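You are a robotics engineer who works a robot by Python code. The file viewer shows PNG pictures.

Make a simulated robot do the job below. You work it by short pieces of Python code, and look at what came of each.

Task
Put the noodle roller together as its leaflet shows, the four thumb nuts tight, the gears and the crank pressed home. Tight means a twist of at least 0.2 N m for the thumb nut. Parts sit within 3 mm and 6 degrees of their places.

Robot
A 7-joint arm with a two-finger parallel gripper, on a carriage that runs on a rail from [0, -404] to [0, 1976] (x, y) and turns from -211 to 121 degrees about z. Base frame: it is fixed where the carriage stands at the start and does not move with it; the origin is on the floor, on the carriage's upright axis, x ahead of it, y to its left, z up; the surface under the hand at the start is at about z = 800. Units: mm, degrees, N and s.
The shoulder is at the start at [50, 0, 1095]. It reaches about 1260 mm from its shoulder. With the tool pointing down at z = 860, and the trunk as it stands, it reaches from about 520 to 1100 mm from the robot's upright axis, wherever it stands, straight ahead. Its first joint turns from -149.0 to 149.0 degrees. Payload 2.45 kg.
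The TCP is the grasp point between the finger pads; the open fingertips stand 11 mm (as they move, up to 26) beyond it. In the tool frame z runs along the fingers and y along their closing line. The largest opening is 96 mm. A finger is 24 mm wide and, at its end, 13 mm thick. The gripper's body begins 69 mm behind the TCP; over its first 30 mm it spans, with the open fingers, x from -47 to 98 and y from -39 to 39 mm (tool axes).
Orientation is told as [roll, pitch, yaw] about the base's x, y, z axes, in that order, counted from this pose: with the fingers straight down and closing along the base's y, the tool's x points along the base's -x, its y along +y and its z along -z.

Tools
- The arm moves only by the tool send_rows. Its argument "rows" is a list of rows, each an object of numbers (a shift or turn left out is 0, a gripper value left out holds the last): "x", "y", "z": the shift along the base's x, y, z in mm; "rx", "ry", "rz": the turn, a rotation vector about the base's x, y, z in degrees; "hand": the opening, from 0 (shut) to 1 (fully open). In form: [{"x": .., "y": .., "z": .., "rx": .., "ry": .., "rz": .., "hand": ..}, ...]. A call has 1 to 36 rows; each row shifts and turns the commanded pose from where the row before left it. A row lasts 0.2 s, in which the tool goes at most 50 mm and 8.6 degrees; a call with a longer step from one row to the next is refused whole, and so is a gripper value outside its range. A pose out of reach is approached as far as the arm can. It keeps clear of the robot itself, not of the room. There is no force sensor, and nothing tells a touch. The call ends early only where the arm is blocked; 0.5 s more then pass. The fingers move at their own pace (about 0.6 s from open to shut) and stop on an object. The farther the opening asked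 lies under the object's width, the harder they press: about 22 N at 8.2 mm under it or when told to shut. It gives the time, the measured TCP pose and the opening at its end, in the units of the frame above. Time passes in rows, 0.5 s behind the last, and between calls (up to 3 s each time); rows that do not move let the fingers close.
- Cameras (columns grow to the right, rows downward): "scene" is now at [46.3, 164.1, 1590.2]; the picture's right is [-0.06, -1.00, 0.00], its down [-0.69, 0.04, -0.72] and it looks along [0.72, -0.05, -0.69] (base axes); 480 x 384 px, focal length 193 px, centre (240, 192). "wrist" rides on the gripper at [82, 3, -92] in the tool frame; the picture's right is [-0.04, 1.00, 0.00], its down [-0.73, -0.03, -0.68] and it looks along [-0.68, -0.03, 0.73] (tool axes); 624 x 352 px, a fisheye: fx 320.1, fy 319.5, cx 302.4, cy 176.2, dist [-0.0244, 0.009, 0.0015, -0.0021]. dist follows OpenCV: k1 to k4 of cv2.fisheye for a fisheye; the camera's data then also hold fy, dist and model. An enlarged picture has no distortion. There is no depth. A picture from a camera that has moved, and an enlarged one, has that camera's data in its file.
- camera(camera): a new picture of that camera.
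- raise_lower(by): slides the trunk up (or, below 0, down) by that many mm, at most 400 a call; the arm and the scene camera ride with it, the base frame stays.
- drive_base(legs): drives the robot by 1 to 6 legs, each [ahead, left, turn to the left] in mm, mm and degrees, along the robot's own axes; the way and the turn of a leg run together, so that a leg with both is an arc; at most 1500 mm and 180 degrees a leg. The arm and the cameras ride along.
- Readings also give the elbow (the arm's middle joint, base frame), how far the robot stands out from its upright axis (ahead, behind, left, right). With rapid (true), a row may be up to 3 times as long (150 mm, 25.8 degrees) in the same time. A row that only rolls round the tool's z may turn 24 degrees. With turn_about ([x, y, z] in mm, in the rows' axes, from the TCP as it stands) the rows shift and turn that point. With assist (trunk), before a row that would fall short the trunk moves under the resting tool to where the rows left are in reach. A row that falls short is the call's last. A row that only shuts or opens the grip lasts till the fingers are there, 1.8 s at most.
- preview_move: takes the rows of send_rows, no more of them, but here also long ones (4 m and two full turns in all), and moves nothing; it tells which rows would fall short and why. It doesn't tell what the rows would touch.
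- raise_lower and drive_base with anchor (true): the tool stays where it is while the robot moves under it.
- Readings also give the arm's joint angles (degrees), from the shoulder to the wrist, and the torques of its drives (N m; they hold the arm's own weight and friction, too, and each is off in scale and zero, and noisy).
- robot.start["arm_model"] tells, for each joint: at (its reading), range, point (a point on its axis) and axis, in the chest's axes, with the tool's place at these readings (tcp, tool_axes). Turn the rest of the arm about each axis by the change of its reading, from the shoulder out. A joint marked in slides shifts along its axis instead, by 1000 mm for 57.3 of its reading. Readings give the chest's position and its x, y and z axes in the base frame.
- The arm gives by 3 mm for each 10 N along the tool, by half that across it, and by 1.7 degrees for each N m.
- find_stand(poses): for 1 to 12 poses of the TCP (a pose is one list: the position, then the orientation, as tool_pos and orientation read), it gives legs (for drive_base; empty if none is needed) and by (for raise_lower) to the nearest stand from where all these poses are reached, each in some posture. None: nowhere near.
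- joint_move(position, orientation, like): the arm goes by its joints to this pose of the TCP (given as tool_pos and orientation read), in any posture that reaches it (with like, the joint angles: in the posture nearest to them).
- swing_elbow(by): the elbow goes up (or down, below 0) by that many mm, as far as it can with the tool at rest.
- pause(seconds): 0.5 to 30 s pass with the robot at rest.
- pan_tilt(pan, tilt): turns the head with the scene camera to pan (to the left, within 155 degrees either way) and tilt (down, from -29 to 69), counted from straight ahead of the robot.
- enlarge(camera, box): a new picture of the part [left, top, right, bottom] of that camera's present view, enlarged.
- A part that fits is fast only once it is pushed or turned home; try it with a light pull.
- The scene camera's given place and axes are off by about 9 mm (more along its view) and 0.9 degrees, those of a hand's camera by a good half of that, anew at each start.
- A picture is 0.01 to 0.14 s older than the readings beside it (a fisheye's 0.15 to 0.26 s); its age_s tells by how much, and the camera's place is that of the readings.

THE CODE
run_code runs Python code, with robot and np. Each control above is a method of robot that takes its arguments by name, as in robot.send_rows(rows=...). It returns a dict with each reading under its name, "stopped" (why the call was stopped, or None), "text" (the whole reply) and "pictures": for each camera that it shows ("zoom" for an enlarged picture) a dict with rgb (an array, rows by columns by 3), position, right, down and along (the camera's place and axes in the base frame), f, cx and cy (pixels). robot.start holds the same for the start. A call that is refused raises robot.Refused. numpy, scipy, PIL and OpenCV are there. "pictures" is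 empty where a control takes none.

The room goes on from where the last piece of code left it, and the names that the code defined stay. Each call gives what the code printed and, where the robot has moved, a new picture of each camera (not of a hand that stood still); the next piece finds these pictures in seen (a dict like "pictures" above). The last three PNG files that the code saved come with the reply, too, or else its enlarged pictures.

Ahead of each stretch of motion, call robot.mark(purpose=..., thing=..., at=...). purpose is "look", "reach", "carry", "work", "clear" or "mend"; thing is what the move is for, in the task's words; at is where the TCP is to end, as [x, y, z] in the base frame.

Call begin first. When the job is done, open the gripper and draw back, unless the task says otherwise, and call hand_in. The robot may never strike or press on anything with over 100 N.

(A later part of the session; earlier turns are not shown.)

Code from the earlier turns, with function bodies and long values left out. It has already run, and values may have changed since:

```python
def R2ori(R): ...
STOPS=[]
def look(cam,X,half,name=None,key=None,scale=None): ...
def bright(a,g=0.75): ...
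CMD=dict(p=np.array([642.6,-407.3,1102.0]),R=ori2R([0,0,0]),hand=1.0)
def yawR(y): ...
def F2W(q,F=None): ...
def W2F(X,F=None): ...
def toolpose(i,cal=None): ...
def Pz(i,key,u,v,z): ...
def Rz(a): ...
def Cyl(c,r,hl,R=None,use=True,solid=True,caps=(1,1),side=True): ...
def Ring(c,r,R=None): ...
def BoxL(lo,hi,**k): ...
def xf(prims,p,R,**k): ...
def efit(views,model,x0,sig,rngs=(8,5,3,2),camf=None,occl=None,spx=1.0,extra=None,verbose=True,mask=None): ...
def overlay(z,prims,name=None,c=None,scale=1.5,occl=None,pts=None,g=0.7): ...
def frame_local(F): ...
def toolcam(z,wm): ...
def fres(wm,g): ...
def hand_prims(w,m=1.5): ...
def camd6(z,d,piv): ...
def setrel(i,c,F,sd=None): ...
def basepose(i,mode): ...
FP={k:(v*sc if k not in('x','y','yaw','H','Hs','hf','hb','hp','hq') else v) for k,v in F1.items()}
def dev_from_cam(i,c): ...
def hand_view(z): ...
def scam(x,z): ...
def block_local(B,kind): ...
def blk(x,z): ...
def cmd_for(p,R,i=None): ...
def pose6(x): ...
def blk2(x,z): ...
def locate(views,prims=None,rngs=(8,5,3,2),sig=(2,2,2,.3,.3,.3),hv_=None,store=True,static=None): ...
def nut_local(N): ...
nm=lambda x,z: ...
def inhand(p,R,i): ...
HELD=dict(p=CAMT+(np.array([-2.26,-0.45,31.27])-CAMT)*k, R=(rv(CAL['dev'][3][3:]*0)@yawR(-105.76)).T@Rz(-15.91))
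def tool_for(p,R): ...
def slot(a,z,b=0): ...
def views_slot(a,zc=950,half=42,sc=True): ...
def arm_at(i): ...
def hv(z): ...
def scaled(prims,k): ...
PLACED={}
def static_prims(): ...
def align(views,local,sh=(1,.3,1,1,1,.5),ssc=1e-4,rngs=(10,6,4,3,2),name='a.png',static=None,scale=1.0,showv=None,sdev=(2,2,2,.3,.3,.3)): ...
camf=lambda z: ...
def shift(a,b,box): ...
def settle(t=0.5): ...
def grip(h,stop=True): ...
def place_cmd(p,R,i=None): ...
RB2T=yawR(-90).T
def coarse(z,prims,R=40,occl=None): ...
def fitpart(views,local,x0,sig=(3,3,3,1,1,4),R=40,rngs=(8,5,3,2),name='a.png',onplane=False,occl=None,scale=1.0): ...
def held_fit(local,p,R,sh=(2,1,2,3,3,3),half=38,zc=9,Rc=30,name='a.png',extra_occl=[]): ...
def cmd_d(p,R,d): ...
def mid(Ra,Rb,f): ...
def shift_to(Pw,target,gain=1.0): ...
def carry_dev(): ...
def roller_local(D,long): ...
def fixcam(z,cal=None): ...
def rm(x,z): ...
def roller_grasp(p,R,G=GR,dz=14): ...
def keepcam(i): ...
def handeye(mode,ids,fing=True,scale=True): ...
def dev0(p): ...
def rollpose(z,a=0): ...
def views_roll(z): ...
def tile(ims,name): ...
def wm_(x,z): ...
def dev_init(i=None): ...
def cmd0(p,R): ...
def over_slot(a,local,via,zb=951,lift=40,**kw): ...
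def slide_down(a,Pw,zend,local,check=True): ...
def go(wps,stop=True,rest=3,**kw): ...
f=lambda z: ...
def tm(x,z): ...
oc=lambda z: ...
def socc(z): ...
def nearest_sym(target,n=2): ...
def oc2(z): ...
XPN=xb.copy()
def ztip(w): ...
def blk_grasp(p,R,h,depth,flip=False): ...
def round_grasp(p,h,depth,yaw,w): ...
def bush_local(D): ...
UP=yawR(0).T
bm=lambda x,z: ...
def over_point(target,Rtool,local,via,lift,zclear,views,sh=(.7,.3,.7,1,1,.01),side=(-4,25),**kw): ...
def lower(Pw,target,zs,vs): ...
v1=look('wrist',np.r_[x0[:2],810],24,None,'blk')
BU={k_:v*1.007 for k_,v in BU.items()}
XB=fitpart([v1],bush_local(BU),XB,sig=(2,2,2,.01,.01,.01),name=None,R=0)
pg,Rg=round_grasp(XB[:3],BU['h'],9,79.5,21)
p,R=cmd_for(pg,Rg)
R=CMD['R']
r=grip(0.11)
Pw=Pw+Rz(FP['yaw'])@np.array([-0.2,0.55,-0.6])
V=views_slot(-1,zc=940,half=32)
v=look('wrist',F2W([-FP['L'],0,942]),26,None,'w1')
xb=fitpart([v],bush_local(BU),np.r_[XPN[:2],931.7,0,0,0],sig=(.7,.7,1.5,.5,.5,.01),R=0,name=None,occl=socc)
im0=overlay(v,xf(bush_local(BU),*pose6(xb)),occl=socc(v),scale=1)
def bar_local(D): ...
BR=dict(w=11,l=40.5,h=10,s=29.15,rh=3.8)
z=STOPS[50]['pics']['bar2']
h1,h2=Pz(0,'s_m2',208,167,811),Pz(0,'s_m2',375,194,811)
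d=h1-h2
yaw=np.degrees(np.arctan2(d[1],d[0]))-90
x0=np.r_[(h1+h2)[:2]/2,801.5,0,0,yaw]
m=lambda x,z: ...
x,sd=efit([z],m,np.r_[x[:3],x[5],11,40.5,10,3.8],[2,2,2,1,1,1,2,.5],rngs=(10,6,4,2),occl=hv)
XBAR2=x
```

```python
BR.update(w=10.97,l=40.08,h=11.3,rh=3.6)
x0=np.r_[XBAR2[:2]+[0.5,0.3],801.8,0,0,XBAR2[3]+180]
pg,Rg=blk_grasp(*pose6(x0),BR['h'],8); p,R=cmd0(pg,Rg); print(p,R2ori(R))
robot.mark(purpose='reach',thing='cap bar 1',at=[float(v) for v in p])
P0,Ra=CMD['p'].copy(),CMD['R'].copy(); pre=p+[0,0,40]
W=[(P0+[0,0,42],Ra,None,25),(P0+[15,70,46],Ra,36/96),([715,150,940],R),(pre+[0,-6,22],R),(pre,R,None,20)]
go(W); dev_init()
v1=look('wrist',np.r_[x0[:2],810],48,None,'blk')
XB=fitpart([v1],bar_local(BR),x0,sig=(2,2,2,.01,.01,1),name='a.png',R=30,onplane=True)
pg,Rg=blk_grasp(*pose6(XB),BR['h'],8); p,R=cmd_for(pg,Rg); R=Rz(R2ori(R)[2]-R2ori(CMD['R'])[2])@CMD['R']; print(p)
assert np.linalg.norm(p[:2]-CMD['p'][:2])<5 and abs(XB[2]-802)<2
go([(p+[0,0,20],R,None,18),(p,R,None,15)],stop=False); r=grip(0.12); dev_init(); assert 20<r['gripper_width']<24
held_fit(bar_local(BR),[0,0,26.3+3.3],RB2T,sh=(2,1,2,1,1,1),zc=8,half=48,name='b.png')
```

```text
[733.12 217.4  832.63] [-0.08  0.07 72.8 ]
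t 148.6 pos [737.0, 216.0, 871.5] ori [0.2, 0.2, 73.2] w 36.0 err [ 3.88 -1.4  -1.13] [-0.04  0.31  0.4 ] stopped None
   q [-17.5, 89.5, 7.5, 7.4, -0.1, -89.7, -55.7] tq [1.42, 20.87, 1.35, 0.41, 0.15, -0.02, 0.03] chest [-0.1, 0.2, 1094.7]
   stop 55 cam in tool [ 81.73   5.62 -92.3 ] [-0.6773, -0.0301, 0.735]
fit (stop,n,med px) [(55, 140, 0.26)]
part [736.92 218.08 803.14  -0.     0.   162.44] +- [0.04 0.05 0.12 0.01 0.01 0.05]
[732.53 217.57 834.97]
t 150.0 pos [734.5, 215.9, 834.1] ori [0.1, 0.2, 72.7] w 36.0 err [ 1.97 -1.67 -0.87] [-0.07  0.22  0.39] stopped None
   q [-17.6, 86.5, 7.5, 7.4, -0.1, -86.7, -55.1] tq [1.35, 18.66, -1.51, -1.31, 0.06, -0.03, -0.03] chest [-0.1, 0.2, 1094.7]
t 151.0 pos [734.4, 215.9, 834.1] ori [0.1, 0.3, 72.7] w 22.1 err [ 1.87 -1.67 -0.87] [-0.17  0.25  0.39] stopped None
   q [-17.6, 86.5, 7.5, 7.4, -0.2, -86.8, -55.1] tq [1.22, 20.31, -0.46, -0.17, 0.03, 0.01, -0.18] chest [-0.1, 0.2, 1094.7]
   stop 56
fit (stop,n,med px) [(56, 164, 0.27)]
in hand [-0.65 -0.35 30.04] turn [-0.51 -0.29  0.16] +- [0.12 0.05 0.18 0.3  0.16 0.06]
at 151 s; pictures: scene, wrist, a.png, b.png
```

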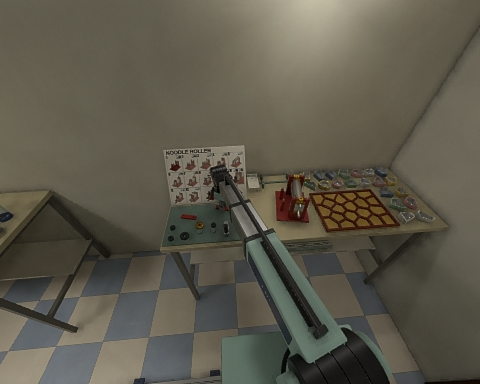

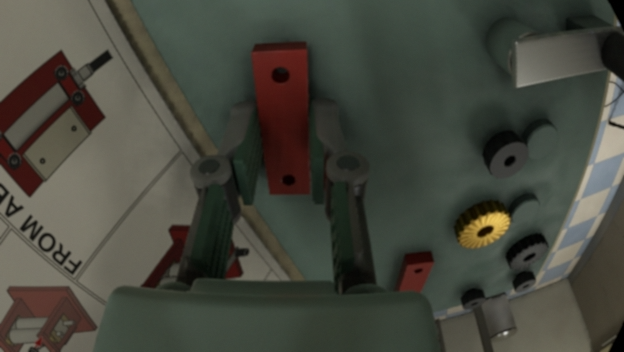

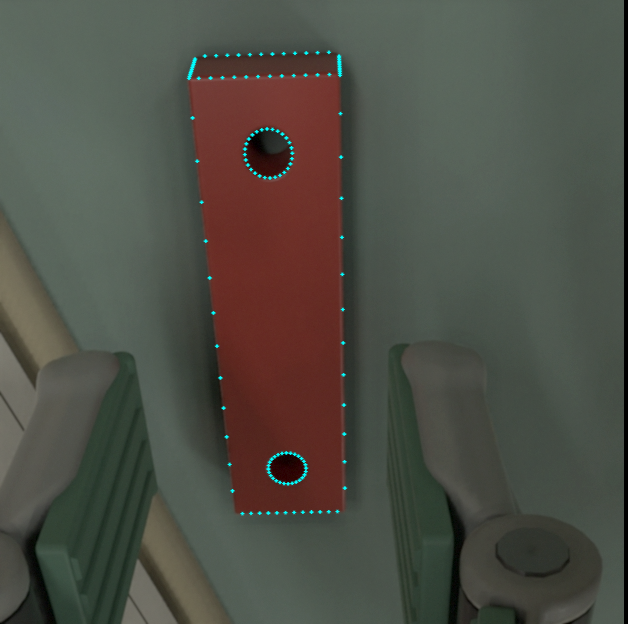

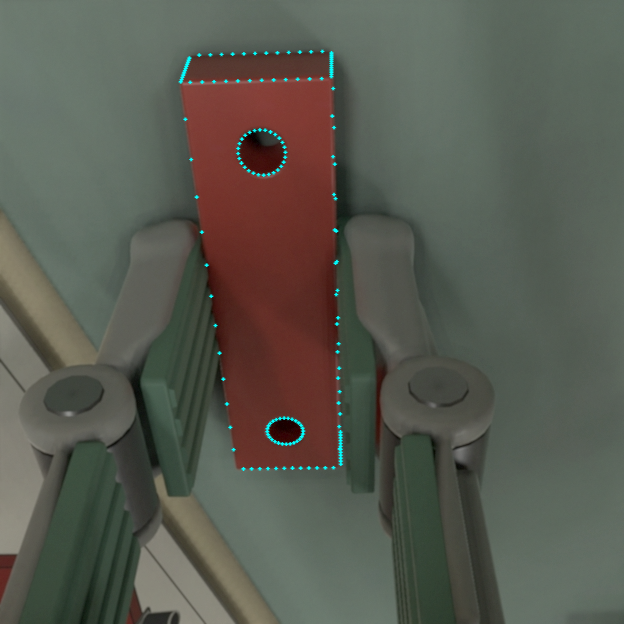

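```python
nearest_sym(Rz(FP['yaw']))
robot.mark(purpose='carry',thing='cap bar 1',at=[797,-176,977])
Rt=Rz(FP['yaw'])@HELD['R'].T
Pw,Rw,k=over_point(slot(1,976.5)[0],Rt,bar_local(BR),[(745,120,-60,.3),(780,-40,0,.9)],45,992,lambda:views_slot(1,zc=972,half=52),sh=(.7,.3,.7,1,1,.4),ssc=0.004)
```

```text
t 154.7 pos [794.6, -181.9, 1008.4] ori [-0.2, 0.3, 80.3] w 22.1 err [ 0.95 -4.25 -0.05] [0.14 0.36 0.42] stopped None
   q [13.6, 99.6, 9.1, 9.0, -0.2, -99.3, -93.9] tq [0.51, 23.4, 8.32, 6.4, 0.03, 0.03, 0.04] chest [0.0, 0.2, 1094.7]
   stop 57 cam in tool [ 81.1    3.65 -91.39] [-0.6792, -0.0299, 0.7334]
fit (stop,n,med px) [(57, 530, 0.59), (57, 1234, 0.46), (57, 550, 0.74)]
dev [ 1.25 -3.38 -3.    0.25  0.59  0.22] [0.07 0.1  0.09 0.04 0.03 0.02] 
held d [-0.11 -0.1   0.15  0.33 -0.1   0.03] [0.11 0.05 0.17 0.27 0.16 0.05] scale 1.0038 0.0013 scn [-0.07  0.03  0.06]
in hand [-1.08 -0.5  30.68] | in frame [ 81.89  -3.81 974.77] rot [0.17 0.22 0.41]
at 155 s; pictures: scene, wrist, a.png
```

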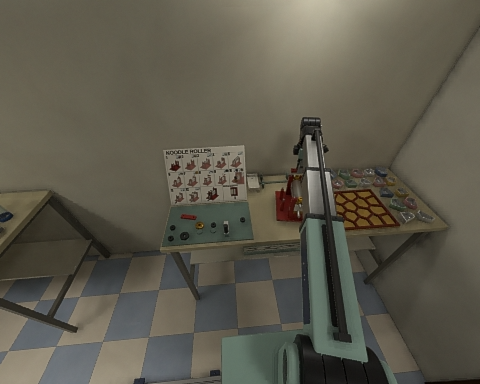

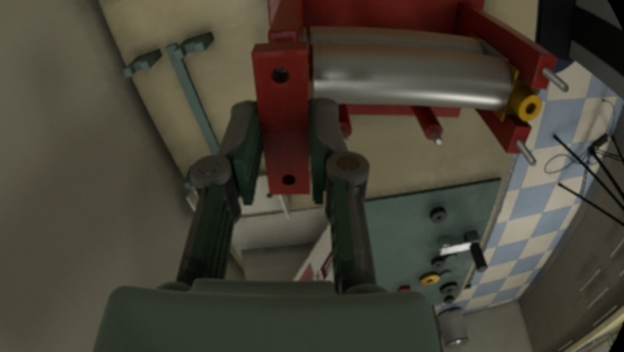

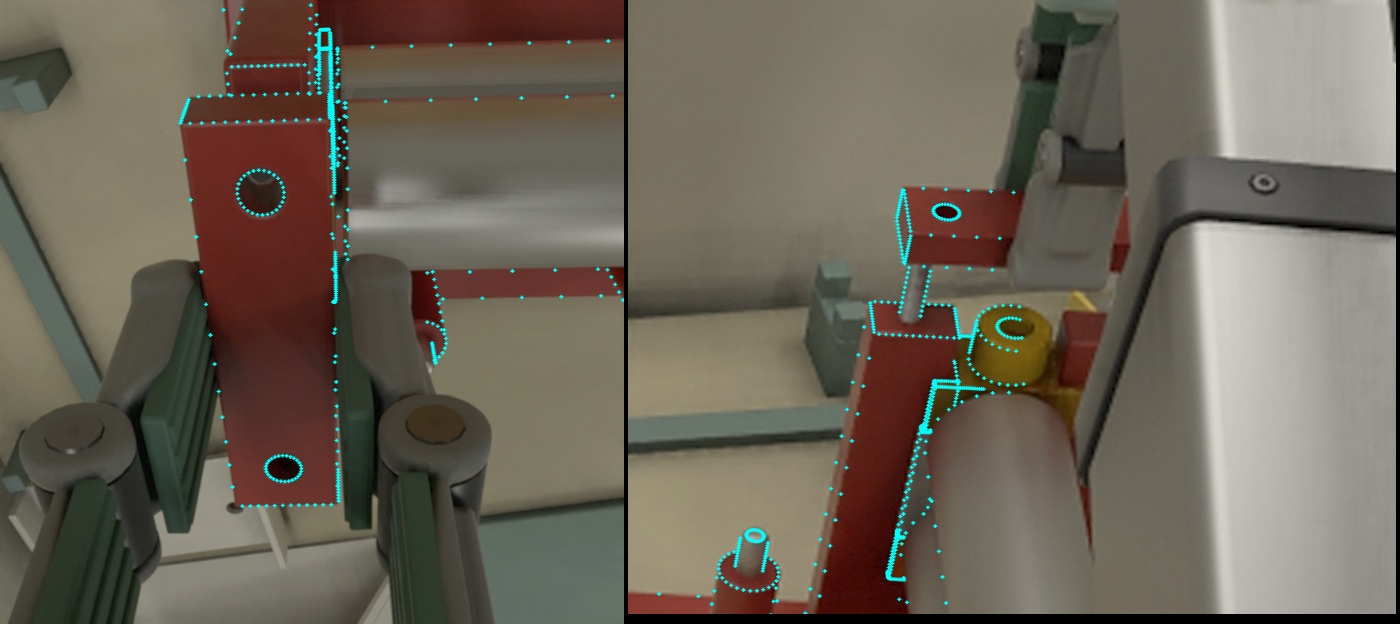

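```python
def correct(Pw,Rw,target,Rtarget=None,v=2.5):
    """small move that takes the held part from its measured pose to the target"""
    Rd=np.eye(3) if Rtarget is None else Rtarget@Rw.T
    arm=CMD['R']@HELD['p']; p=CMD['p']+(np.array(target)-Pw)+arm-Rd@arm
    go([(p,Rd@CMD['R'],None,v)]); carry_dev()
def bar_check(a,z,name='a.png'):
    V=views_slot(a,zc=z,half=52); return align(V,bar_local(BR),sh=(.4,.2,.4,.5,.5,.3),showv=[V[0],V[-1]],rngs=(14,8,5,3,2),name=name)
BR={k_:v*1.002 for k_,v in BR.items()}; BR['s']=29.2
correct(Pw,Rw,slot(1,974)[0],Rz(-0.35)@Rw)
Pw,Rw,k=bar_check(1,972,None); e=W2F(Pw)[:2]-[FP['L'],0]; print(e)
if abs(e).max()<0.9:
    lower(Pw,slot(1,0)[0],[972,968,960,947.8],[1.5,2,4,5]); Pw,Rw,k=bar_check(1,955)
```

```text
t 156.0 pos [796.2, -177.1, 1007.6] ori [-0.3, 0.2, 79.6] w 22.1 err [ 1.33 -3.11 -0.08] [0.22 0.25 0.07] stopped None
   q [13.3, 99.6, 9.1, 9.0, -0.2, -99.3, -93.0] tq [1.25, 22.54, 9.47, 5.25, 0.02, 0.07, -0.08] chest [0.0, 0.2, 1094.7]
   stop 58 cam in tool [ 80.17   3.06 -92.34] [-0.6775, -0.0261, 0.7351]
fit (stop,n,med px) [(58, 672, 0.57), (58, 1370, 0.5), (58, 540, 0.83)]
dev [ 1.08 -2.44 -2.49  0.15  0.38 -0.05] [0.07 0.07 0.09 0.03 0.03 0.02] 
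held d [ 0.05  0.01 -0.07 -0.08 -0.16 -0.04] [0.09 0.04 0.13 0.25 0.13 0.05] scale 1.0 0.0001 scn [-0.03  0.01  0.02]
in hand [-1.03 -0.48 30.6 ] | in frame [ 82.21   0.82 974.58] rot [ 0.26  0.07 -0.17]
[-0.22  0.82]
t 158.9 pos [796.4, -177.5, 981.4] ori [-0.4, 0.4, 79.7] w 22.1 err [ 1.46 -2.66  0.5 ] [0.   0.18 0.17] stopped None
   q [13.3, 97.6, 9.0, 8.9, -0.4, -97.3, -93.0] tq [-0.33, 21.27, 6.59, 4.46, 1.02, -0.05, 0.0] chest [-0.1, -0.1, 1094.7]
   stop 59 cam in tool [ 81.87   3.9  -92.56] [-0.6776, -0.0261, 0.735]
fit (stop,n,med px) [(59, 648, 0.55), (59, 1337, 0.62), (59, 464, 0.67)]
dev [ 0.44 -1.34 -1.84 -0.11  0.23  0.04] [0.04 0.05 0.07 0.03 0.02 0.02] 
held d [ 0.05 -0.03 -0.    0.14  0.01  0.05] [0.09 0.04 0.14 0.28 0.16 0.05] scale 1.0 0.0001 scn [-0.08  0.02  0.04]
in hand [-0.99 -0.51 30.6 ] | in frame [ 81.73   0.8  948.46] rot [ 0.02 -0.26 -0.14]
at 159 s; pictures: scene, wrist, a.png
```

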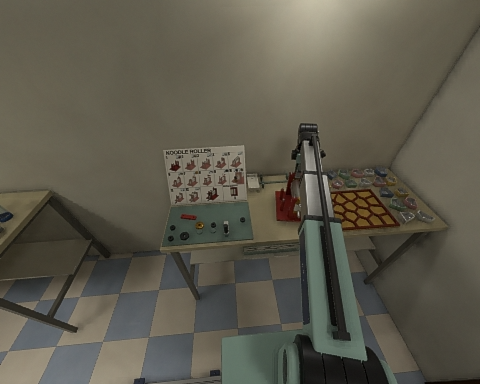

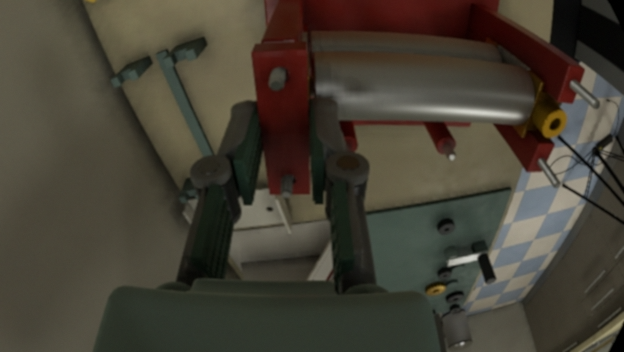

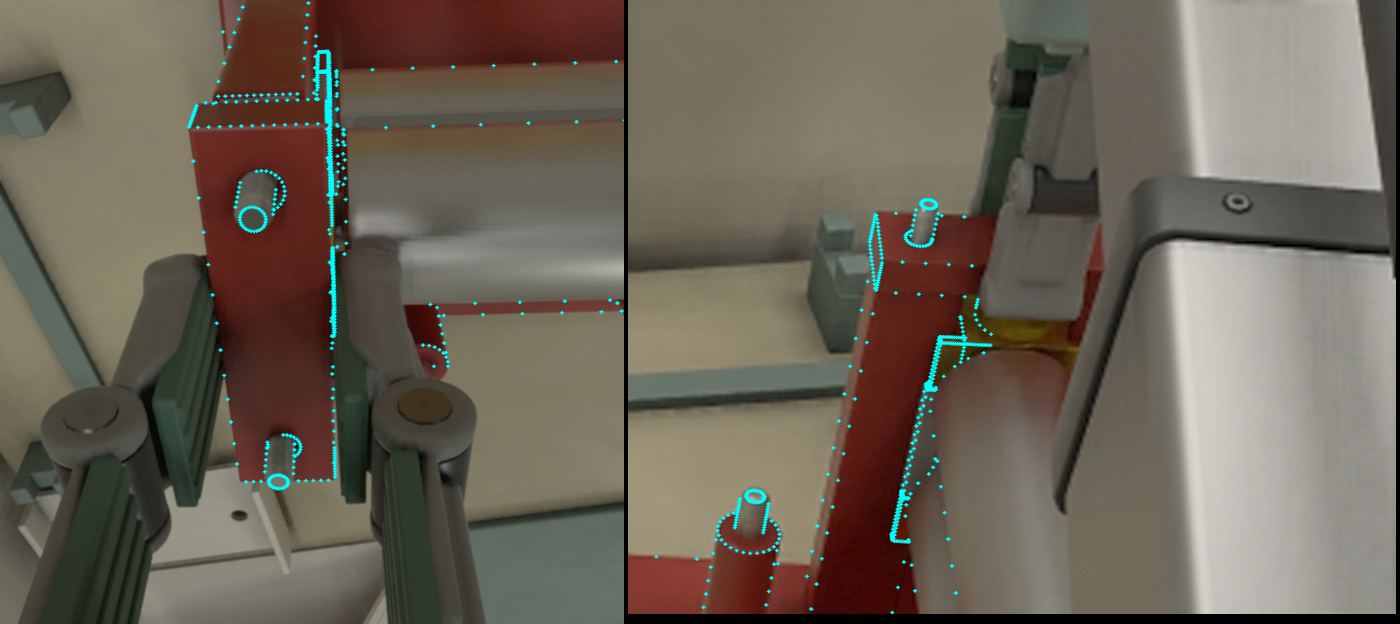

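```python
robot.mark(purpose='clear',thing='cap bar 1',at=[796,-177,1015])
grip(35/96)
v=look('wrist',F2W([FP['L'],0,958]),52,None,'w1'); vs_=look('scene',F2W([FP['L'],10,955]),60,None,'s1'); w2=look('wrist',F2W([20,20,870]),130,None,'w2')
PLACED['barF']=xf(bar_local(BR),*slot(1,947)); locate([v,w2],prims=static_prims(),hv_=hv,rngs=(8,4,2)); B=PLACED.pop('barF')
xb=fitpart([v,vs_],bar_local(BR),np.r_[slot(1,947)[0],0,0,FP['yaw']],sig=(.7,.7,1.5,1,1,1),R=0,name='b.png',occl=socc); print(W2F(xb[:3]))
PLACED['barF']=xf(bar_local(BR),*pose6(xb)); assert xb[2]<948.3
h1,h2=Pz(0,'s_m1',412,217,813),Pz(0,'s_m1',595,240,813); d=h1-h2; yaw=np.degrees(np.arctan2(d[1],d[0]))+90
x0=np.r_[(h1+h2)[:2]/2+[2,-2.5],802,0,0,yaw]; print(x0)
pg,Rg=blk_grasp(*pose6(x0),BR['h'],8); p,R=cmd0(pg,Rg); print(p,R2ori(R))
robot.mark(purpose='reach',thing='cap bar 2',at=[float(v) for v in p])
P0,Ra=CMD['p'].copy(),CMD['R'].copy(); pre=p+[0,0,40]
W=[(P0+[0,0,30],Ra,None,25),(P0+[-20,80,34],Ra,36/96),([700,320,940],R),(pre+[0,-6,22],R),(pre,R,None,20)]
go(W); dev_init()
v1=look('wrist',np.r_[x0[:2],810],48,None,'blk')
XB=fitpart([v1],bar_local(BR),x0,sig=(2,2,2,.01,.01,1),name='a.png',R=40,onplane=True)
look('wrist',[630,335,812],40,None,'gearB'); look('wrist',[590,430,812],75,None,'left');
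```

```text
t 159.9 pos [796.1, -177.4, 979.5] ori [-0.4, 0.4, 79.7] w 34.5 err [ 1.16 -2.56 -1.4 ] [0.   0.18 0.17] stopped None
   q [13.2, 97.6, 9.0, 8.9, -0.3, -97.3, -92.9] tq [1.85, 21.75, 6.89, 4.3, -0.02, 0.01, -0.02] chest [-0.1, 0.2, 1094.7]
   stop 60
fit (stop,n,med px) [(60, 682, 0.73), (60, 1425, 0.61)]
dev 60 [ 0.67 -0.08 -2.81 -0.21  0.26 -0.02] +- [0.04 0.05 0.07 0.03 0.03 0.02] read [ 1.16 -2.56 -1.4 ]
fit (stop,n,med px) [(60, 142, 0.34), (60, 74, 0.4)]
part [ 796.5  -175.88  946.57    0.06   -0.1   -10.93] +- [0.05 0.07 0.12 0.17 0.33 0.06]
[ 82.07   0.59 946.57]
[692.71 397.72 802.     0.     0.   165.72]
[688.28 396.3  832.52] [-0.08  0.07 75.94]
t 164.4 pos [690.8, 393.4, 873.7] ori [-0.1, -0.2, 76.3] w 35.7 err [ 2.52 -2.9   1.18] [ 0.26 -0.08  0.36] stopped None
   q [-31.6, 89.6, 8.4, 8.3, 0.0, -89.4, -44.7] tq [0.91, 22.21, 0.95, 0.54, 0.22, -0.08, 0.04] chest [-0.1, 0.2, 1094.7]
   stop 61 cam in tool [ 79.91   4.68 -91.09] [-0.6785, -0.0279, 0.734]
fit (stop,n,med px) [(61, 140, 0.27)]
part [692.34 397.49 803.28  -0.     0.   165.75] +- [0.03 0.05 0.12 0.01 0.01 0.05]
at 164 s; pictures: scene, wrist, b.png, a.png
```

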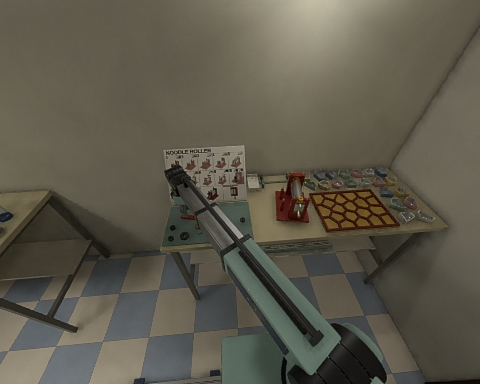

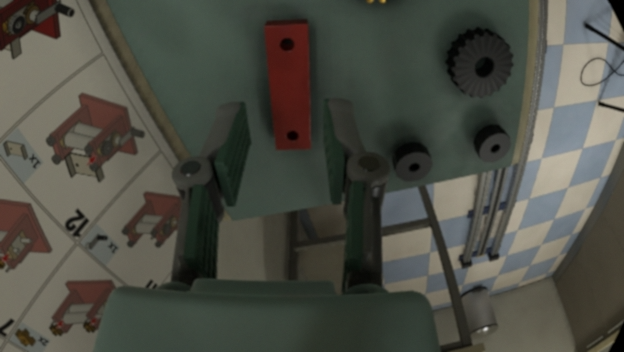

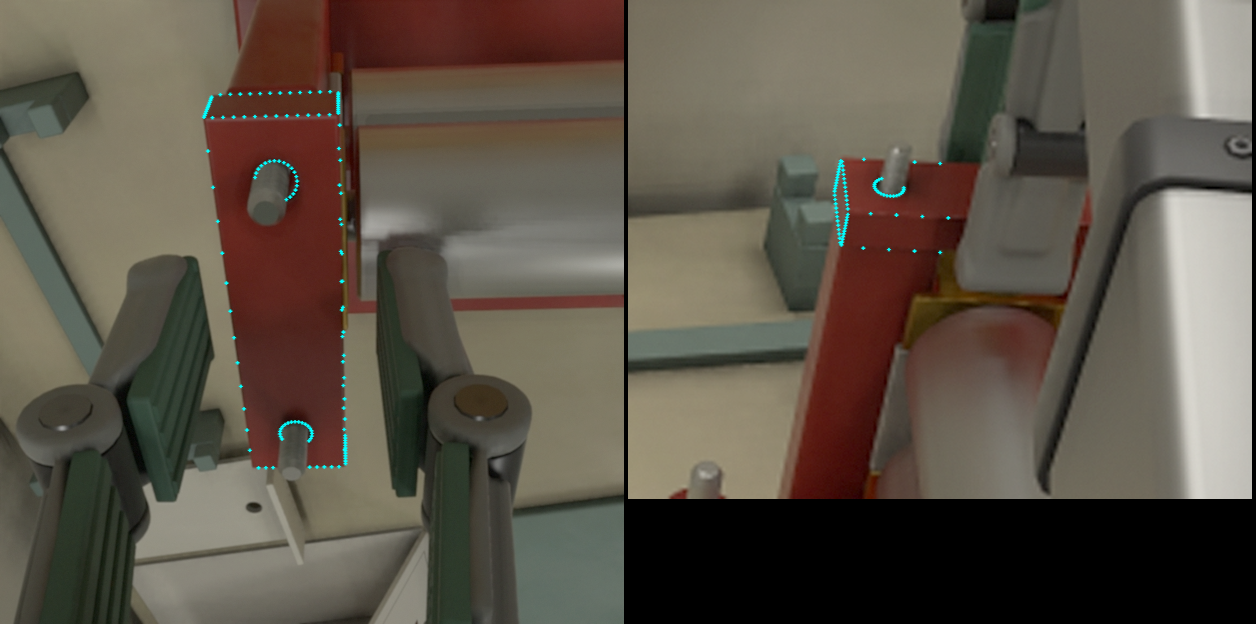

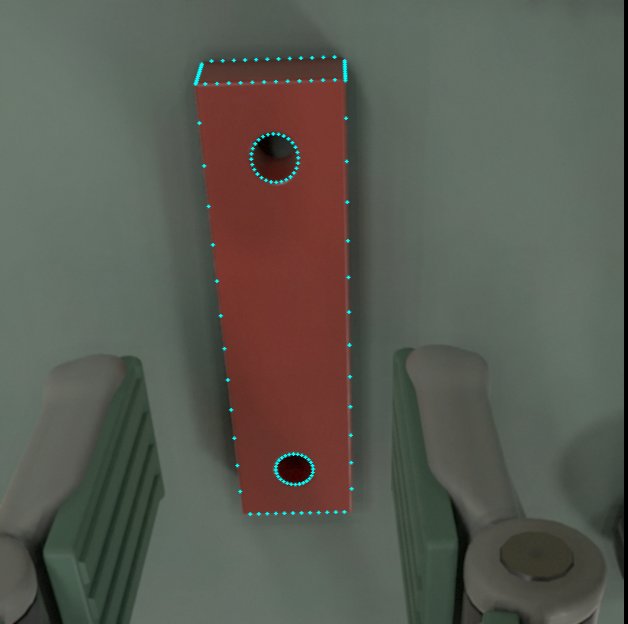

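```python
def over_point(target,Rtool,local,via,lift,zclear,views,sh=(.7,.3,.7,1,1,.01),side=(-4,25),**kw):
    p,R=cmd0(np.array(target)-Rtool@HELD['p'],Rtool); P0,Ra=CMD['p'].copy(),CMD['R'].copy(); zt=p[2]+zclear-target[2]
    W=[(P0+[0,0,lift],Ra)]+[(np.r_[v[:2],zt+v[2]],mid(Ra,R,v[3])) for v in via]+[(np.r_[p[:2]+side,zt+3],R),(np.r_[p[:2]+np.array(side)*0.2,zt],R,None,18),(np.r_[p[:2],max(zt-6,p[2]+3)],R,None,8),(p,R,None,12)]
    go(W); dev_init(); V=views()
    return align(V,local,sh=sh,showv=[V[0],V[-1]],rngs=(16,10,6,3,2),**kw)
pg,Rg=blk_grasp(*pose6(XB),BR['h'],8); p,R=cmd_for(pg,Rg); R=Rz(R2ori(R)[2]-R2ori(CMD['R'])[2])@CMD['R']; print(p)
go([(p+[0,0,20],R,None,18),(p,R,None,15)],stop=False); r=grip(0.12); dev_init(); assert 20<r['gripper_width']<24
held_fit(bar_local(BR),[0,0,26.3+3.3],RB2T,sh=(2,1,2,1,1,1),zc=8,half=48,name=None)
nearest_sym(Rz(FP['yaw'])); OFF=np.array([1.2,-1.2,-0.7,0,0,0.15])
robot.mark(purpose='carry',thing='cap bar 2',at=[635,-146,977])
Pw,Rw,k=over_point(slot(-1,976)[0],Rz(FP['yaw'])@HELD['R'].T,bar_local(BR),[(680,290,-85,.3),(650,0,0,.9)],45,990,lambda:views_slot(-1,zc=972,half=52),sh=(.7,.3,.7,1,1,.4),ssc=0.002)
```

```text
[688.1  397.49 833.05]
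t 165.7 pos [689.1, 395.4, 833.3] ori [-0.1, -0.2, 75.7] w 35.7 err [ 1.   -2.09  0.25] [ 0.26 -0.09  0.03] stopped None
   q [-31.7, 86.6, 8.4, 8.4, 0.0, -86.5, -44.1] tq [1.14, 21.38, -0.46, -1.44, 0.08, 0.12, -0.01] chest [-0.1, 0.2, 1094.7]
t 166.7 pos [690.1, 396.3, 834.7] ori [-0.1, -0.3, 75.7] w 22.2 err [ 2.   -1.19  1.65] [ 0.36 -0.11  0.03] stopped None
   q [-31.7, 86.6, 8.4, 8.3, 0.0, -86.5, -44.1] tq [0.78, 20.35, -0.23, -0.35, -0.04, 0.21, -0.01] chest [-0.3, 0.2, 1094.7]
   stop 62
fit (stop,n,med px) [(62, 164, 0.28)]
in hand [-0.59 -0.36 30.35] turn [-0.61  0.05  0.05] +- [0.12 0.05 0.19 0.31 0.16 0.06]
t 171.2 pos [635.1, -150.1, 1009.0] ori [-0.7, 0.1, 79.5] w 22.2 err [ 2.75 -2.66  0.26] [-0.07 -0.   -0.12] stopped None
   q [14.4, 102.3, 4.5, 4.4, 0.0, -101.5, -94.0] tq [0.95, 15.61, 10.44, 7.61, 0.11, 0.12, 0.03] chest [0.0, 0.2, 1094.7]
   stop 63 cam in tool [ 80.74   5.11 -90.83] [-0.6791, -0.0255, 0.7336]
fit (stop,n,med px) [(63, 706, 0.76), (63, 1322, 0.75), (63, 1161, 0.56)]
dev [ 1.26 -0.41 -1.96 -0.24  0.02 -0.09] [0.07 0.09 0.09 0.04 0.03 0.02] 
held d [-0.07 -0.12  0.06  0.41  0.    0.04] [0.1  0.04 0.15 0.28 0.14 0.05] scale 0.9978 0.001 scn [ 0.06 -0.06 -0.06]
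in hand [-0.47 -0.46 30.12] | in frame [-82.37  -1.2  976.67] rot [-0.32 -0.51 -0.06]
at 171 s; pictures: scene, wrist, a.png
```

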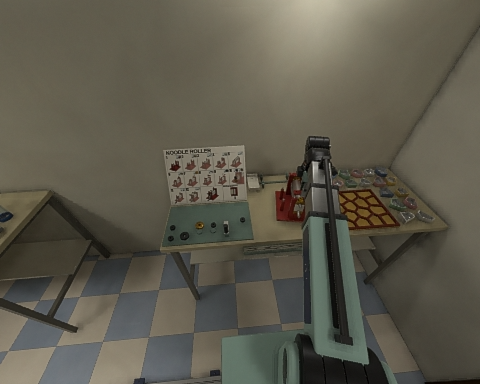

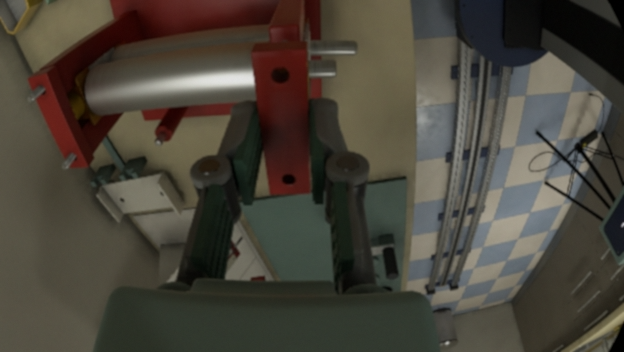

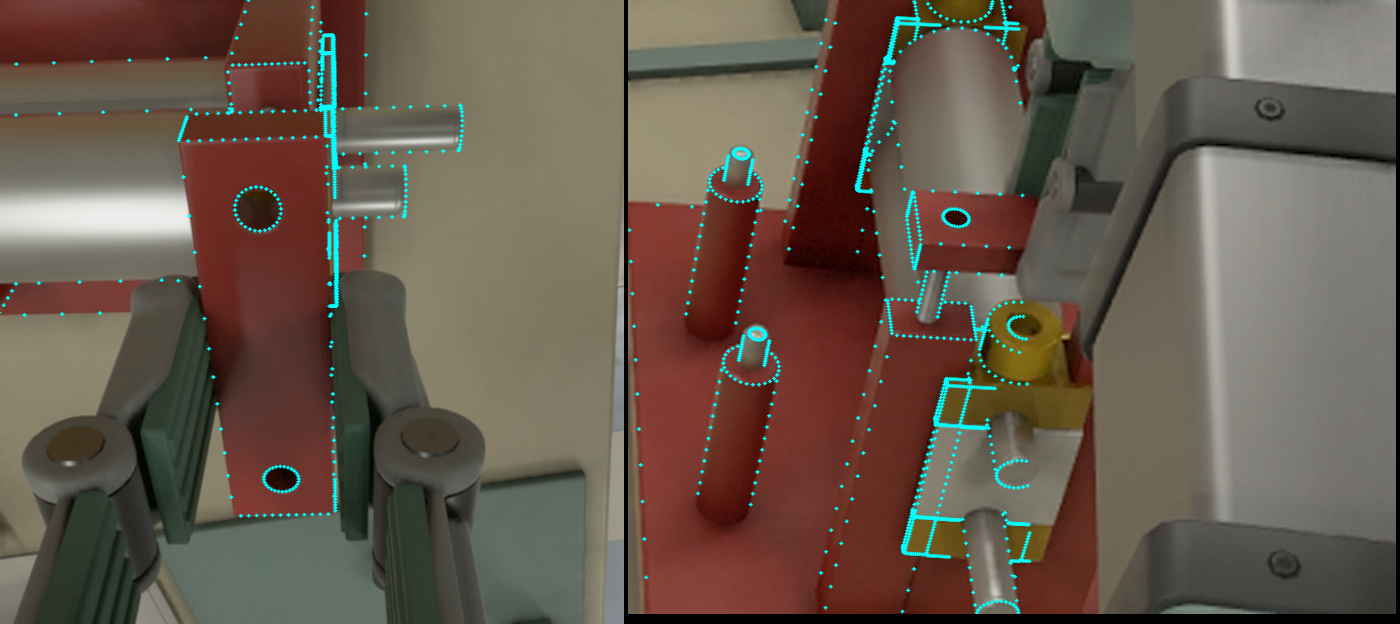

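```python
lower(Pw,slot(-1,0)[0],[973,971.5,968,960,947.8],[1.5,1.5,2,4,5]); Pw,Rw,k=bar_check(-1,955)
```

```text
t 174.3 pos [634.5, -148.4, 980.2] ori [-0.7, 0.1, 79.5] w 22.2 err [ 1.99 -2.16  0.33] [-0.07 -0.   -0.12] stopped None
   q [14.3, 99.7, 4.3, 4.3, 0.0, -98.9, -93.9] tq [1.65, 16.89, 8.98, 6.06, 0.19, 0.05, -0.2] chest [0.0, 0.2, 1094.7]
   stop 64 cam in tool [ 82.17   4.01 -92.51] [-0.6795, -0.0262, 0.7332]
fit (stop,n,med px) [(64, 621, 0.74), (64, 1288, 0.72), (64, 899, 0.58)]
dev [ 0.7  -0.43 -1.46 -0.25 -0.14 -0.19] [0.03 0.05 0.07 0.03 0.02 0.02] 
held d [ 0.08  0.07 -0.03  0.19  0.1   0.02] [0.08 0.04 0.14 0.26 0.15 0.05] scale 1.0 0.0001 scn [ 0.1  -0.06 -0.11]
in hand [-0.39 -0.39 30.08] | in frame [-82.97  -0.19 948.34] rot [-0.39 -0.87 -0.18]
at 174 s; pictures: scene, wrist, a.png
```

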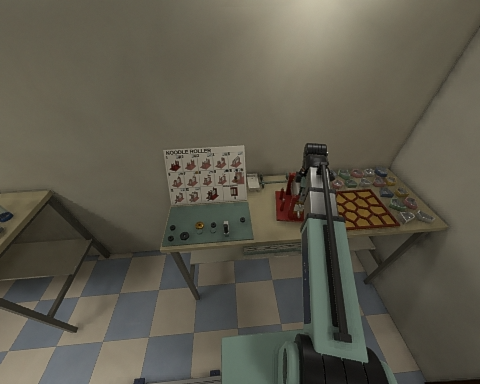

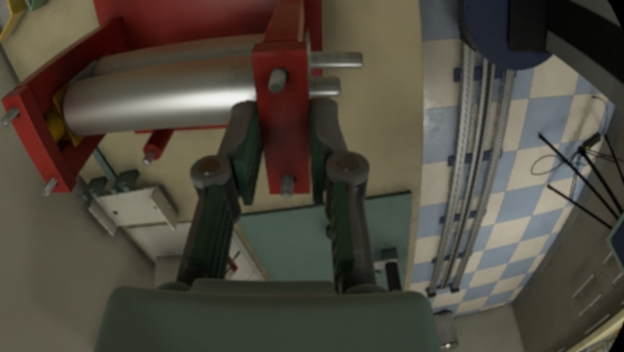

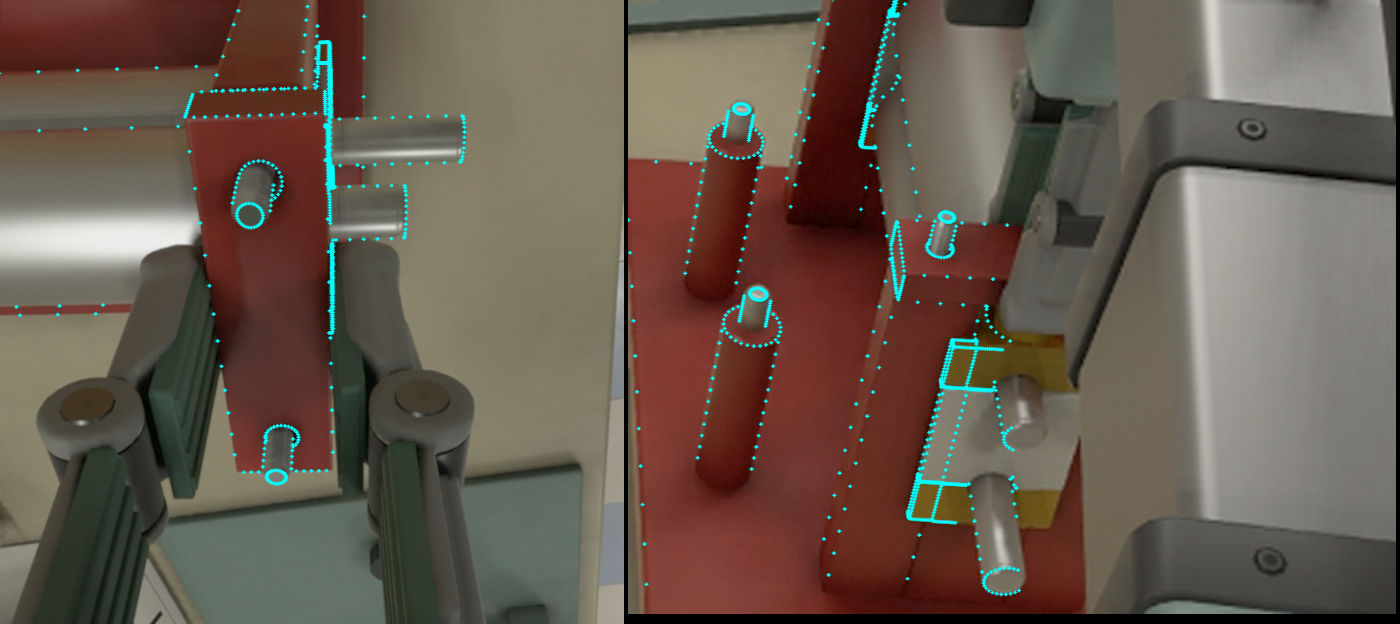

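```python
robot.mark(purpose='clear',thing='cap bar 2',at=[635,-147,1015])
grip(38/96)
v=look('wrist',F2W([-FP['L'],0,958]),52,None,'w1'); vs_=look('scene',F2W([-FP['L'],10,955]),60,None,'s1'); w2=look('wrist',F2W([-20,20,870]),130,None,'w2')
vt=look('wrist',F2W([-FP['L'],-FP['s'],965]),12,None,'thread')
PLACED['barN']=xf(bar_local(BR),*slot(-1,947)); locate([v,w2],prims=static_prims(),hv_=hv,rngs=(8,4,2)); B=PLACED.pop('barN')
xb=fitpart([v,vs_],bar_local(BR),np.r_[slot(-1,947)[0],0,0,FP['yaw']],sig=(.7,.7,1.5,1,1,1),R=0,name=None,occl=socc); print(W2F(xb[:3]))
PLACED['barN']=xf(bar_local(BR),*pose6(xb)); assert xb[2]<948.3
NUT=dict(r=12.9,h=15,rh=3.85)
x0=np.array([642,123.5,802.3,0,0,0])
pg,Rg=round_grasp(x0[:3],NUT['h'],10,150,26); p,R=cmd0(pg,Rg); print(p)
robot.mark(purpose='reach',thing='thumb nut 1',at=[float(v) for v in p])
P0,Ra=CMD['p'].copy(),CMD['R'].copy(); pre=p+[0,0,40]
W=[(P0+[0,0,30],Ra,None,25),(P0+[0,70,34],mid(Ra,R,.25),40/96),([640,85,930],mid(Ra,R,.9)),(pre+[0,-4,22],R),(pre,R,None,20)]
go(W); dev_init()
v1=look('wrist',np.r_[x0[:2],812],24,None,'blk')
tile([bright(vt['rgb']),bright(v1['rgb'],0.5)],'a.png')
```

```text
t 175.1 pos [634.4, -148.4, 980.2] ori [-0.6, 0.1, 80.1] w 37.5 err [ 1.89 -2.16  0.33] [-0.06  0.1   0.48] stopped None
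   q [14.3, 99.7, 4.3, 4.3, 0.0, -98.9, -94.4] tq [0.95, 16.12, 7.78, 5.65, 0.13, -0.01, -0.09] chest [-0.1, 0.2, 1094.7]
   stop 65
fit (stop,n,med px) [(65, 611, 1.01), (65, 1393, 0.85)]
dev 65 [ 0.64 -0.47 -1.34 -0.21 -0.1   0.31] +- [0.03 0.04 0.07 0.03 0.02 0.02] read [ 1.89 -2.16  0.33]
fit (stop,n,med px) [(65, 143, 0.32), (65, 74, 0.76)]
part [ 634.2  -146.21  946.31    0.26   -0.52  -10.45] +- [0.05 0.08 0.14 0.2  0.33 0.05]
[-82.92   0.18 946.31]
[639.62 122.79 835.51]
t 178.6 pos [640.5, 122.0, 874.8] ori [0.0, 0.1, 150.5] w 39.9 err [ 0.88 -0.79 -0.71] [ 0.04 -0.03  0.43] stopped None
   q [-11.6, 89.7, 4.1, 4.1, -0.1, -89.6, -138.8] tq [1.61, 17.12, 1.3, 1.14, 0.1, -0.03, -0.11] chest [-0.1, 0.2, 1094.7]
   stop 66 cam in tool [ 82.21   2.87 -92.76] [-0.678, -0.0284, 0.7346]
at 179 s; pictures: scene, wrist, a.png
```

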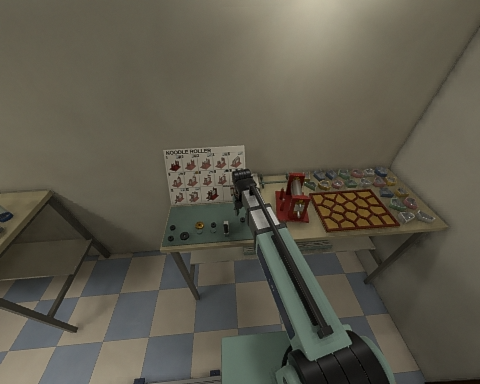

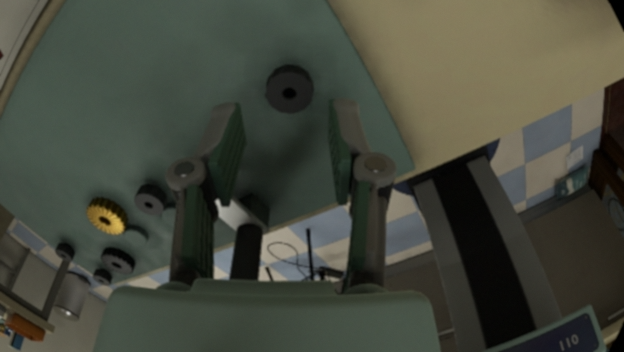

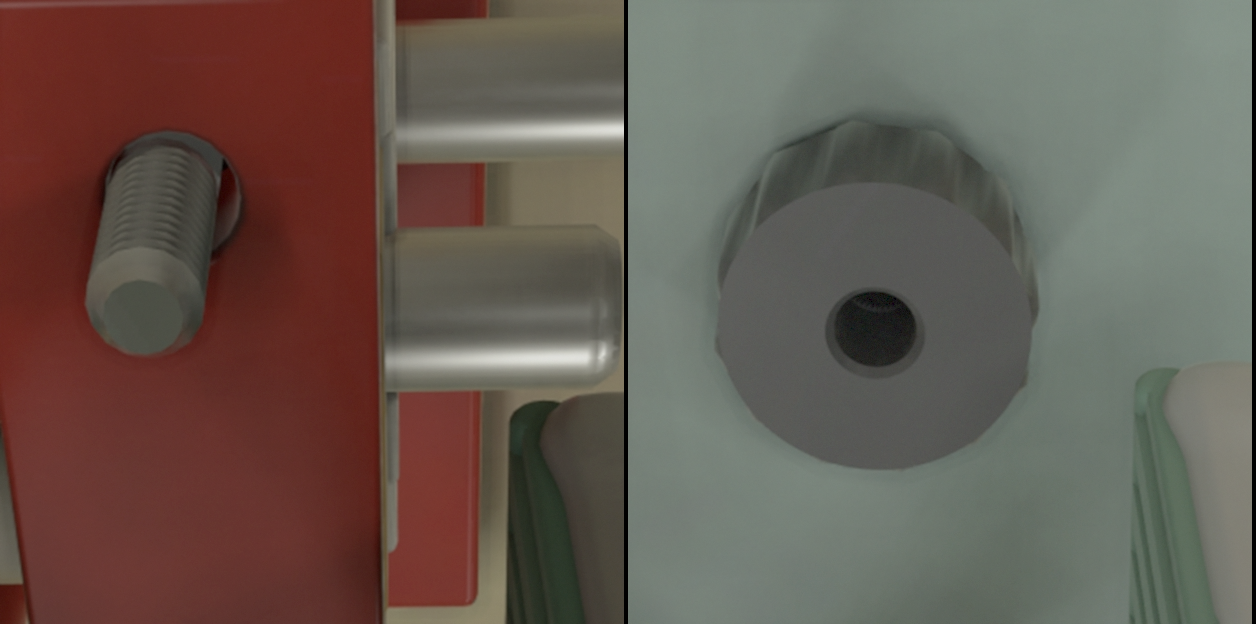

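```python
def nut_local(N): return [Cyl([0,0,N['h']/2],N['r'],N['h']/2,caps=(0,1),side=False),Ring([0,0,N['h']],N['rh']),Ring([0,0,N['h']-N['c']],N['rh']-N['c'])]
def nut_full(N): return nut_local(N)+[Cyl([0,0,1],N['r']+0.3,1,caps=(.5,0),side=False,solid=False)]
NUT=dict(r=12.9,h=14,rh=4.05,c=0.65)
m=lambda x,z: xf(nut_full(dict(NUT,h=x[3],rh=x[4],c=x[5])),x[:3]-[0,0,x[3]],np.eye(3))
d,_=coarse(v1,m(np.r_[642,123.5,816.5,14,4.05,.65],0),50)
x,sd=efit([v1],m,np.r_[np.array([642,123.5,816.5])+d,14,4.05,.65],[2,2,3,2,.3,.2],rngs=(14,8,5,3),occl=hv); print(x,sd,'base',x[2]-x[3]); XN=x
for z in (STOPS[3]['pics']['nutD'],STOPS[4]['pics']['nutD']):
    y,sd=efit([z],m,np.r_[641.9,123.9,817.5,x[3:]],[2,2,3,.01,.01,.01],rngs=(14,8,5,3),occl=hv); print(y,'base',y[2]-y[3])
overlay(v1,m(x,0),'a.png',occl=hv(v1),scale=1,g=.5);
```

```text
fit (stop,n,med px) [(66, 68, 0.15)]
[642.41 123.3  819.05  13.32   4.11   0.65] [0.13 0.1  0.3  0.32 0.02 0.2 ] base 805.7295171414461
fit (stop,n,med px) [(3, 67, 0.25)]
[642.23 123.87 817.23  13.32   4.11   0.65] base 803.9156590782699
fit (stop,n,med px) [(4, 68, 0.34)]
[641.85 123.43 817.42  13.32   4.11   0.65] base 804.1007144935963
at 179 s; pictures: a.png
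```

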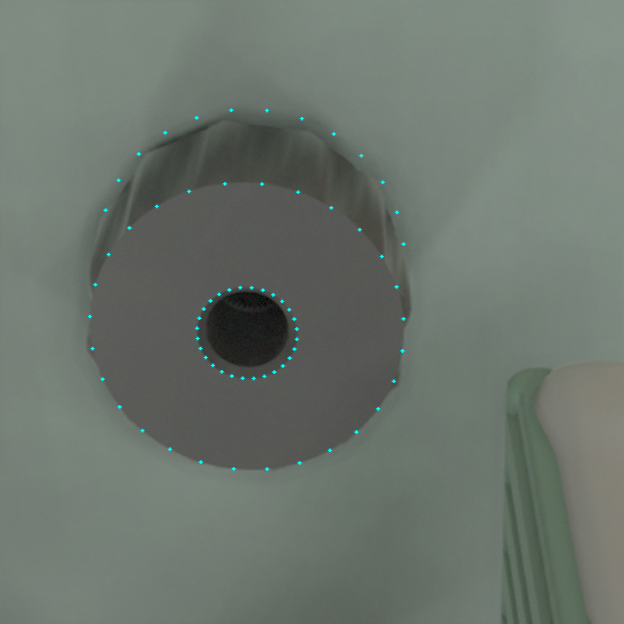

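```python
NUT=dict(r=13.15,h=12,rh=4.19,c=0.65)
def nut_local(N): return [Cyl([0,0,N['h']/2],N['r'],N['h']/2,caps=(0,1),side=False),Ring([0,0,N['h']],N['rh'])]
XB=fitpart([v1],nut_local(NUT),[641,124,804,0,0,0],sig=(2,2,3,.01,.01,.01),name=None,R=20)
def nut_pick(XB,depth=8.5):
    pg=np.r_[XB[:2],XB[2]+NUT['h']-depth+ztip(26.5)]; pt,Rt=toolpose(len(STOPS)-1); pg=pg-Rt@[0,-0.45,0]; p,_=cmd_for(pg,Rt); R=CMD['R']; print(p)
    assert np.linalg.norm(p[:2]-CMD['p'][:2])<8
    go([(p+[0,0,20],R,None,18),(p,R,None,15)],stop=False); r=grip(0.16); dev_init(); assert 24<r['gripper_width']<29
    held_fit(nut_local(NUT),[0,0,ztip(26.5)+NUT['h']-depth],UP,sh=(2,1,2,.3,.3,.01),zc=9,half=24,name='b.png')
XB[:3]=XB[:3]+(XB[:3]+[0,0,12]-fixcam(v1)['position'])*((XB[2]-803.3)/160); print(XB)
nut_pick(XB)
```

```text
fit (stop,n,med px) [(66, 56, 0.13)]
part [641.15 124.25 804.12   0.     0.     0.  ] +- [0.13 0.1  0.28 0.01 0.01 0.01]
[640.81 124.51 803.31   0.     0.     0.  ]
[638.33 123.01 834.65]
t 179.9 pos [639.7, 120.1, 835.1] ori [0.0, 0.1, 150.5] w 39.9 err [ 1.37 -2.91  0.45] [ 0.04 -0.03  0.43] stopped None
   q [-11.6, 85.9, 4.1, 4.1, -0.1, -85.8, -138.8] tq [1.18, 16.41, -1.25, -1.83, 0.05, 0.11, -0.22] chest [-0.1, 0.2, 1094.7]
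t 180.8 pos [639.3, 119.2, 834.0] ori [0.0, 0.1, 150.5] w 25.3 err [ 0.97 -3.81 -0.65] [ 0.04 -0.03  0.43] stopped None
   q [-11.5, 85.8, 4.1, 4.1, -0.1, -85.8, -138.9] tq [1.51, 16.84, -1.76, -1.61, -0.02, -0.07, 0.01] chest [-0.1, 0.2, 1094.7]
   stop 67
fit (stop,n,med px) [(67, 49, 0.13)]
in hand [ 0.55 -0.73 28.44] turn [-0.01 -0.08  0.  ] +- [0.27 0.06 0.32 0.24 0.25 0.01]
at 181 s; pictures: scene, wrist, b.png
```

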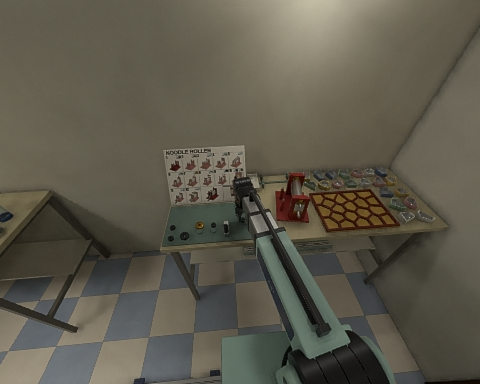

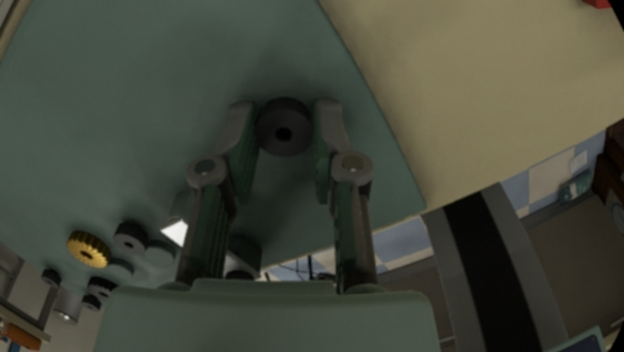

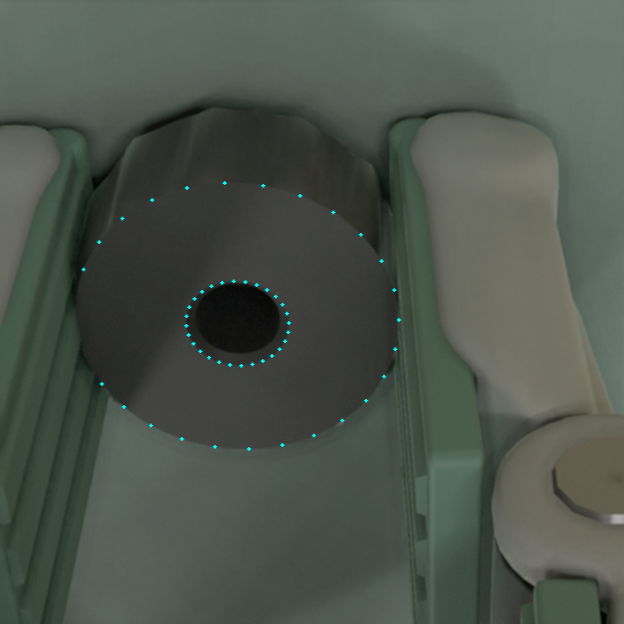

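```python
def stud(a,b,z): return F2W([a*FP['L'],b*FP['s'],z])
def nut_full(N): return [Cyl([0,0,N['h']/2],N['r'],N['h']/2,caps=(0.3,1),side=False),Ring([0,0,N['h']],N['rh'])]
def views_nut(a,b,z=975):
    return [look('wrist',stud(a,b,z),36,None,'w1'),look('wrist',F2W([a*60,10,915]),110,None,'w2'),look('scene',stud(a,b,z-10),55,None,'s1')]
HELD['R']=UP.copy()
robot.mark(purpose='carry',thing='thumb nut 1',at=[float(v) for v in stud(-1,1,997)])
Pw,Rw,k=over_point(stud(-1,1,977),yawR(150),nut_local(NUT),[(642,50,-50,.5)],45,990,lambda:views_nut(-1,1),sh=(.3,.3,.3,.3,.3,.01),side=(0,25),ssc=0.01)
print('stud',-FP['L'],FP['s'])
```

```text
t 184.1 pos [639.4, -122.0, 1009.5] ori [0.0, 0.1, 150.5] w 25.3 err [ 1.91 -3.37  1.7 ] [ 0.04 -0.03  0.43] stopped None
   q [11.6, 102.2, 4.5, 4.4, -0.1, -102.1, -162.0] tq [1.03, 15.97, 11.04, 7.88, 0.15, 0.1, 0.15] chest [-0.1, 0.2, 1094.7]
   stop 68 cam in tool [ 81.09   2.93 -91.16] [-0.6789, -0.0277, 0.7337]
fit (stop,n,med px) [(68, 194, 0.66), (68, 555, 0.51), (68, 398, 0.55)]
dev [ 0.9  -0.35 -1.16 -0.14 -0.07  0.23] [0.1  0.08 0.13 0.06 0.06 0.06] 
held d [-0.01  0.01  0.05 -0.04  0.13  0.  ] [0.17 0.06 0.2  0.27 0.25 0.01] scale 0.9913 0.004 scn [ 0.06 -0.03 -0.06]
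in hand [ 1.26 -0.63 27.38] | in frame [-82.29  27.8  979.27] rot [  0.18   0.35 160.8 ]
stud -82.43080023505695 29.151044258861894
at 184 s; pictures: scene, wrist, a.png
```

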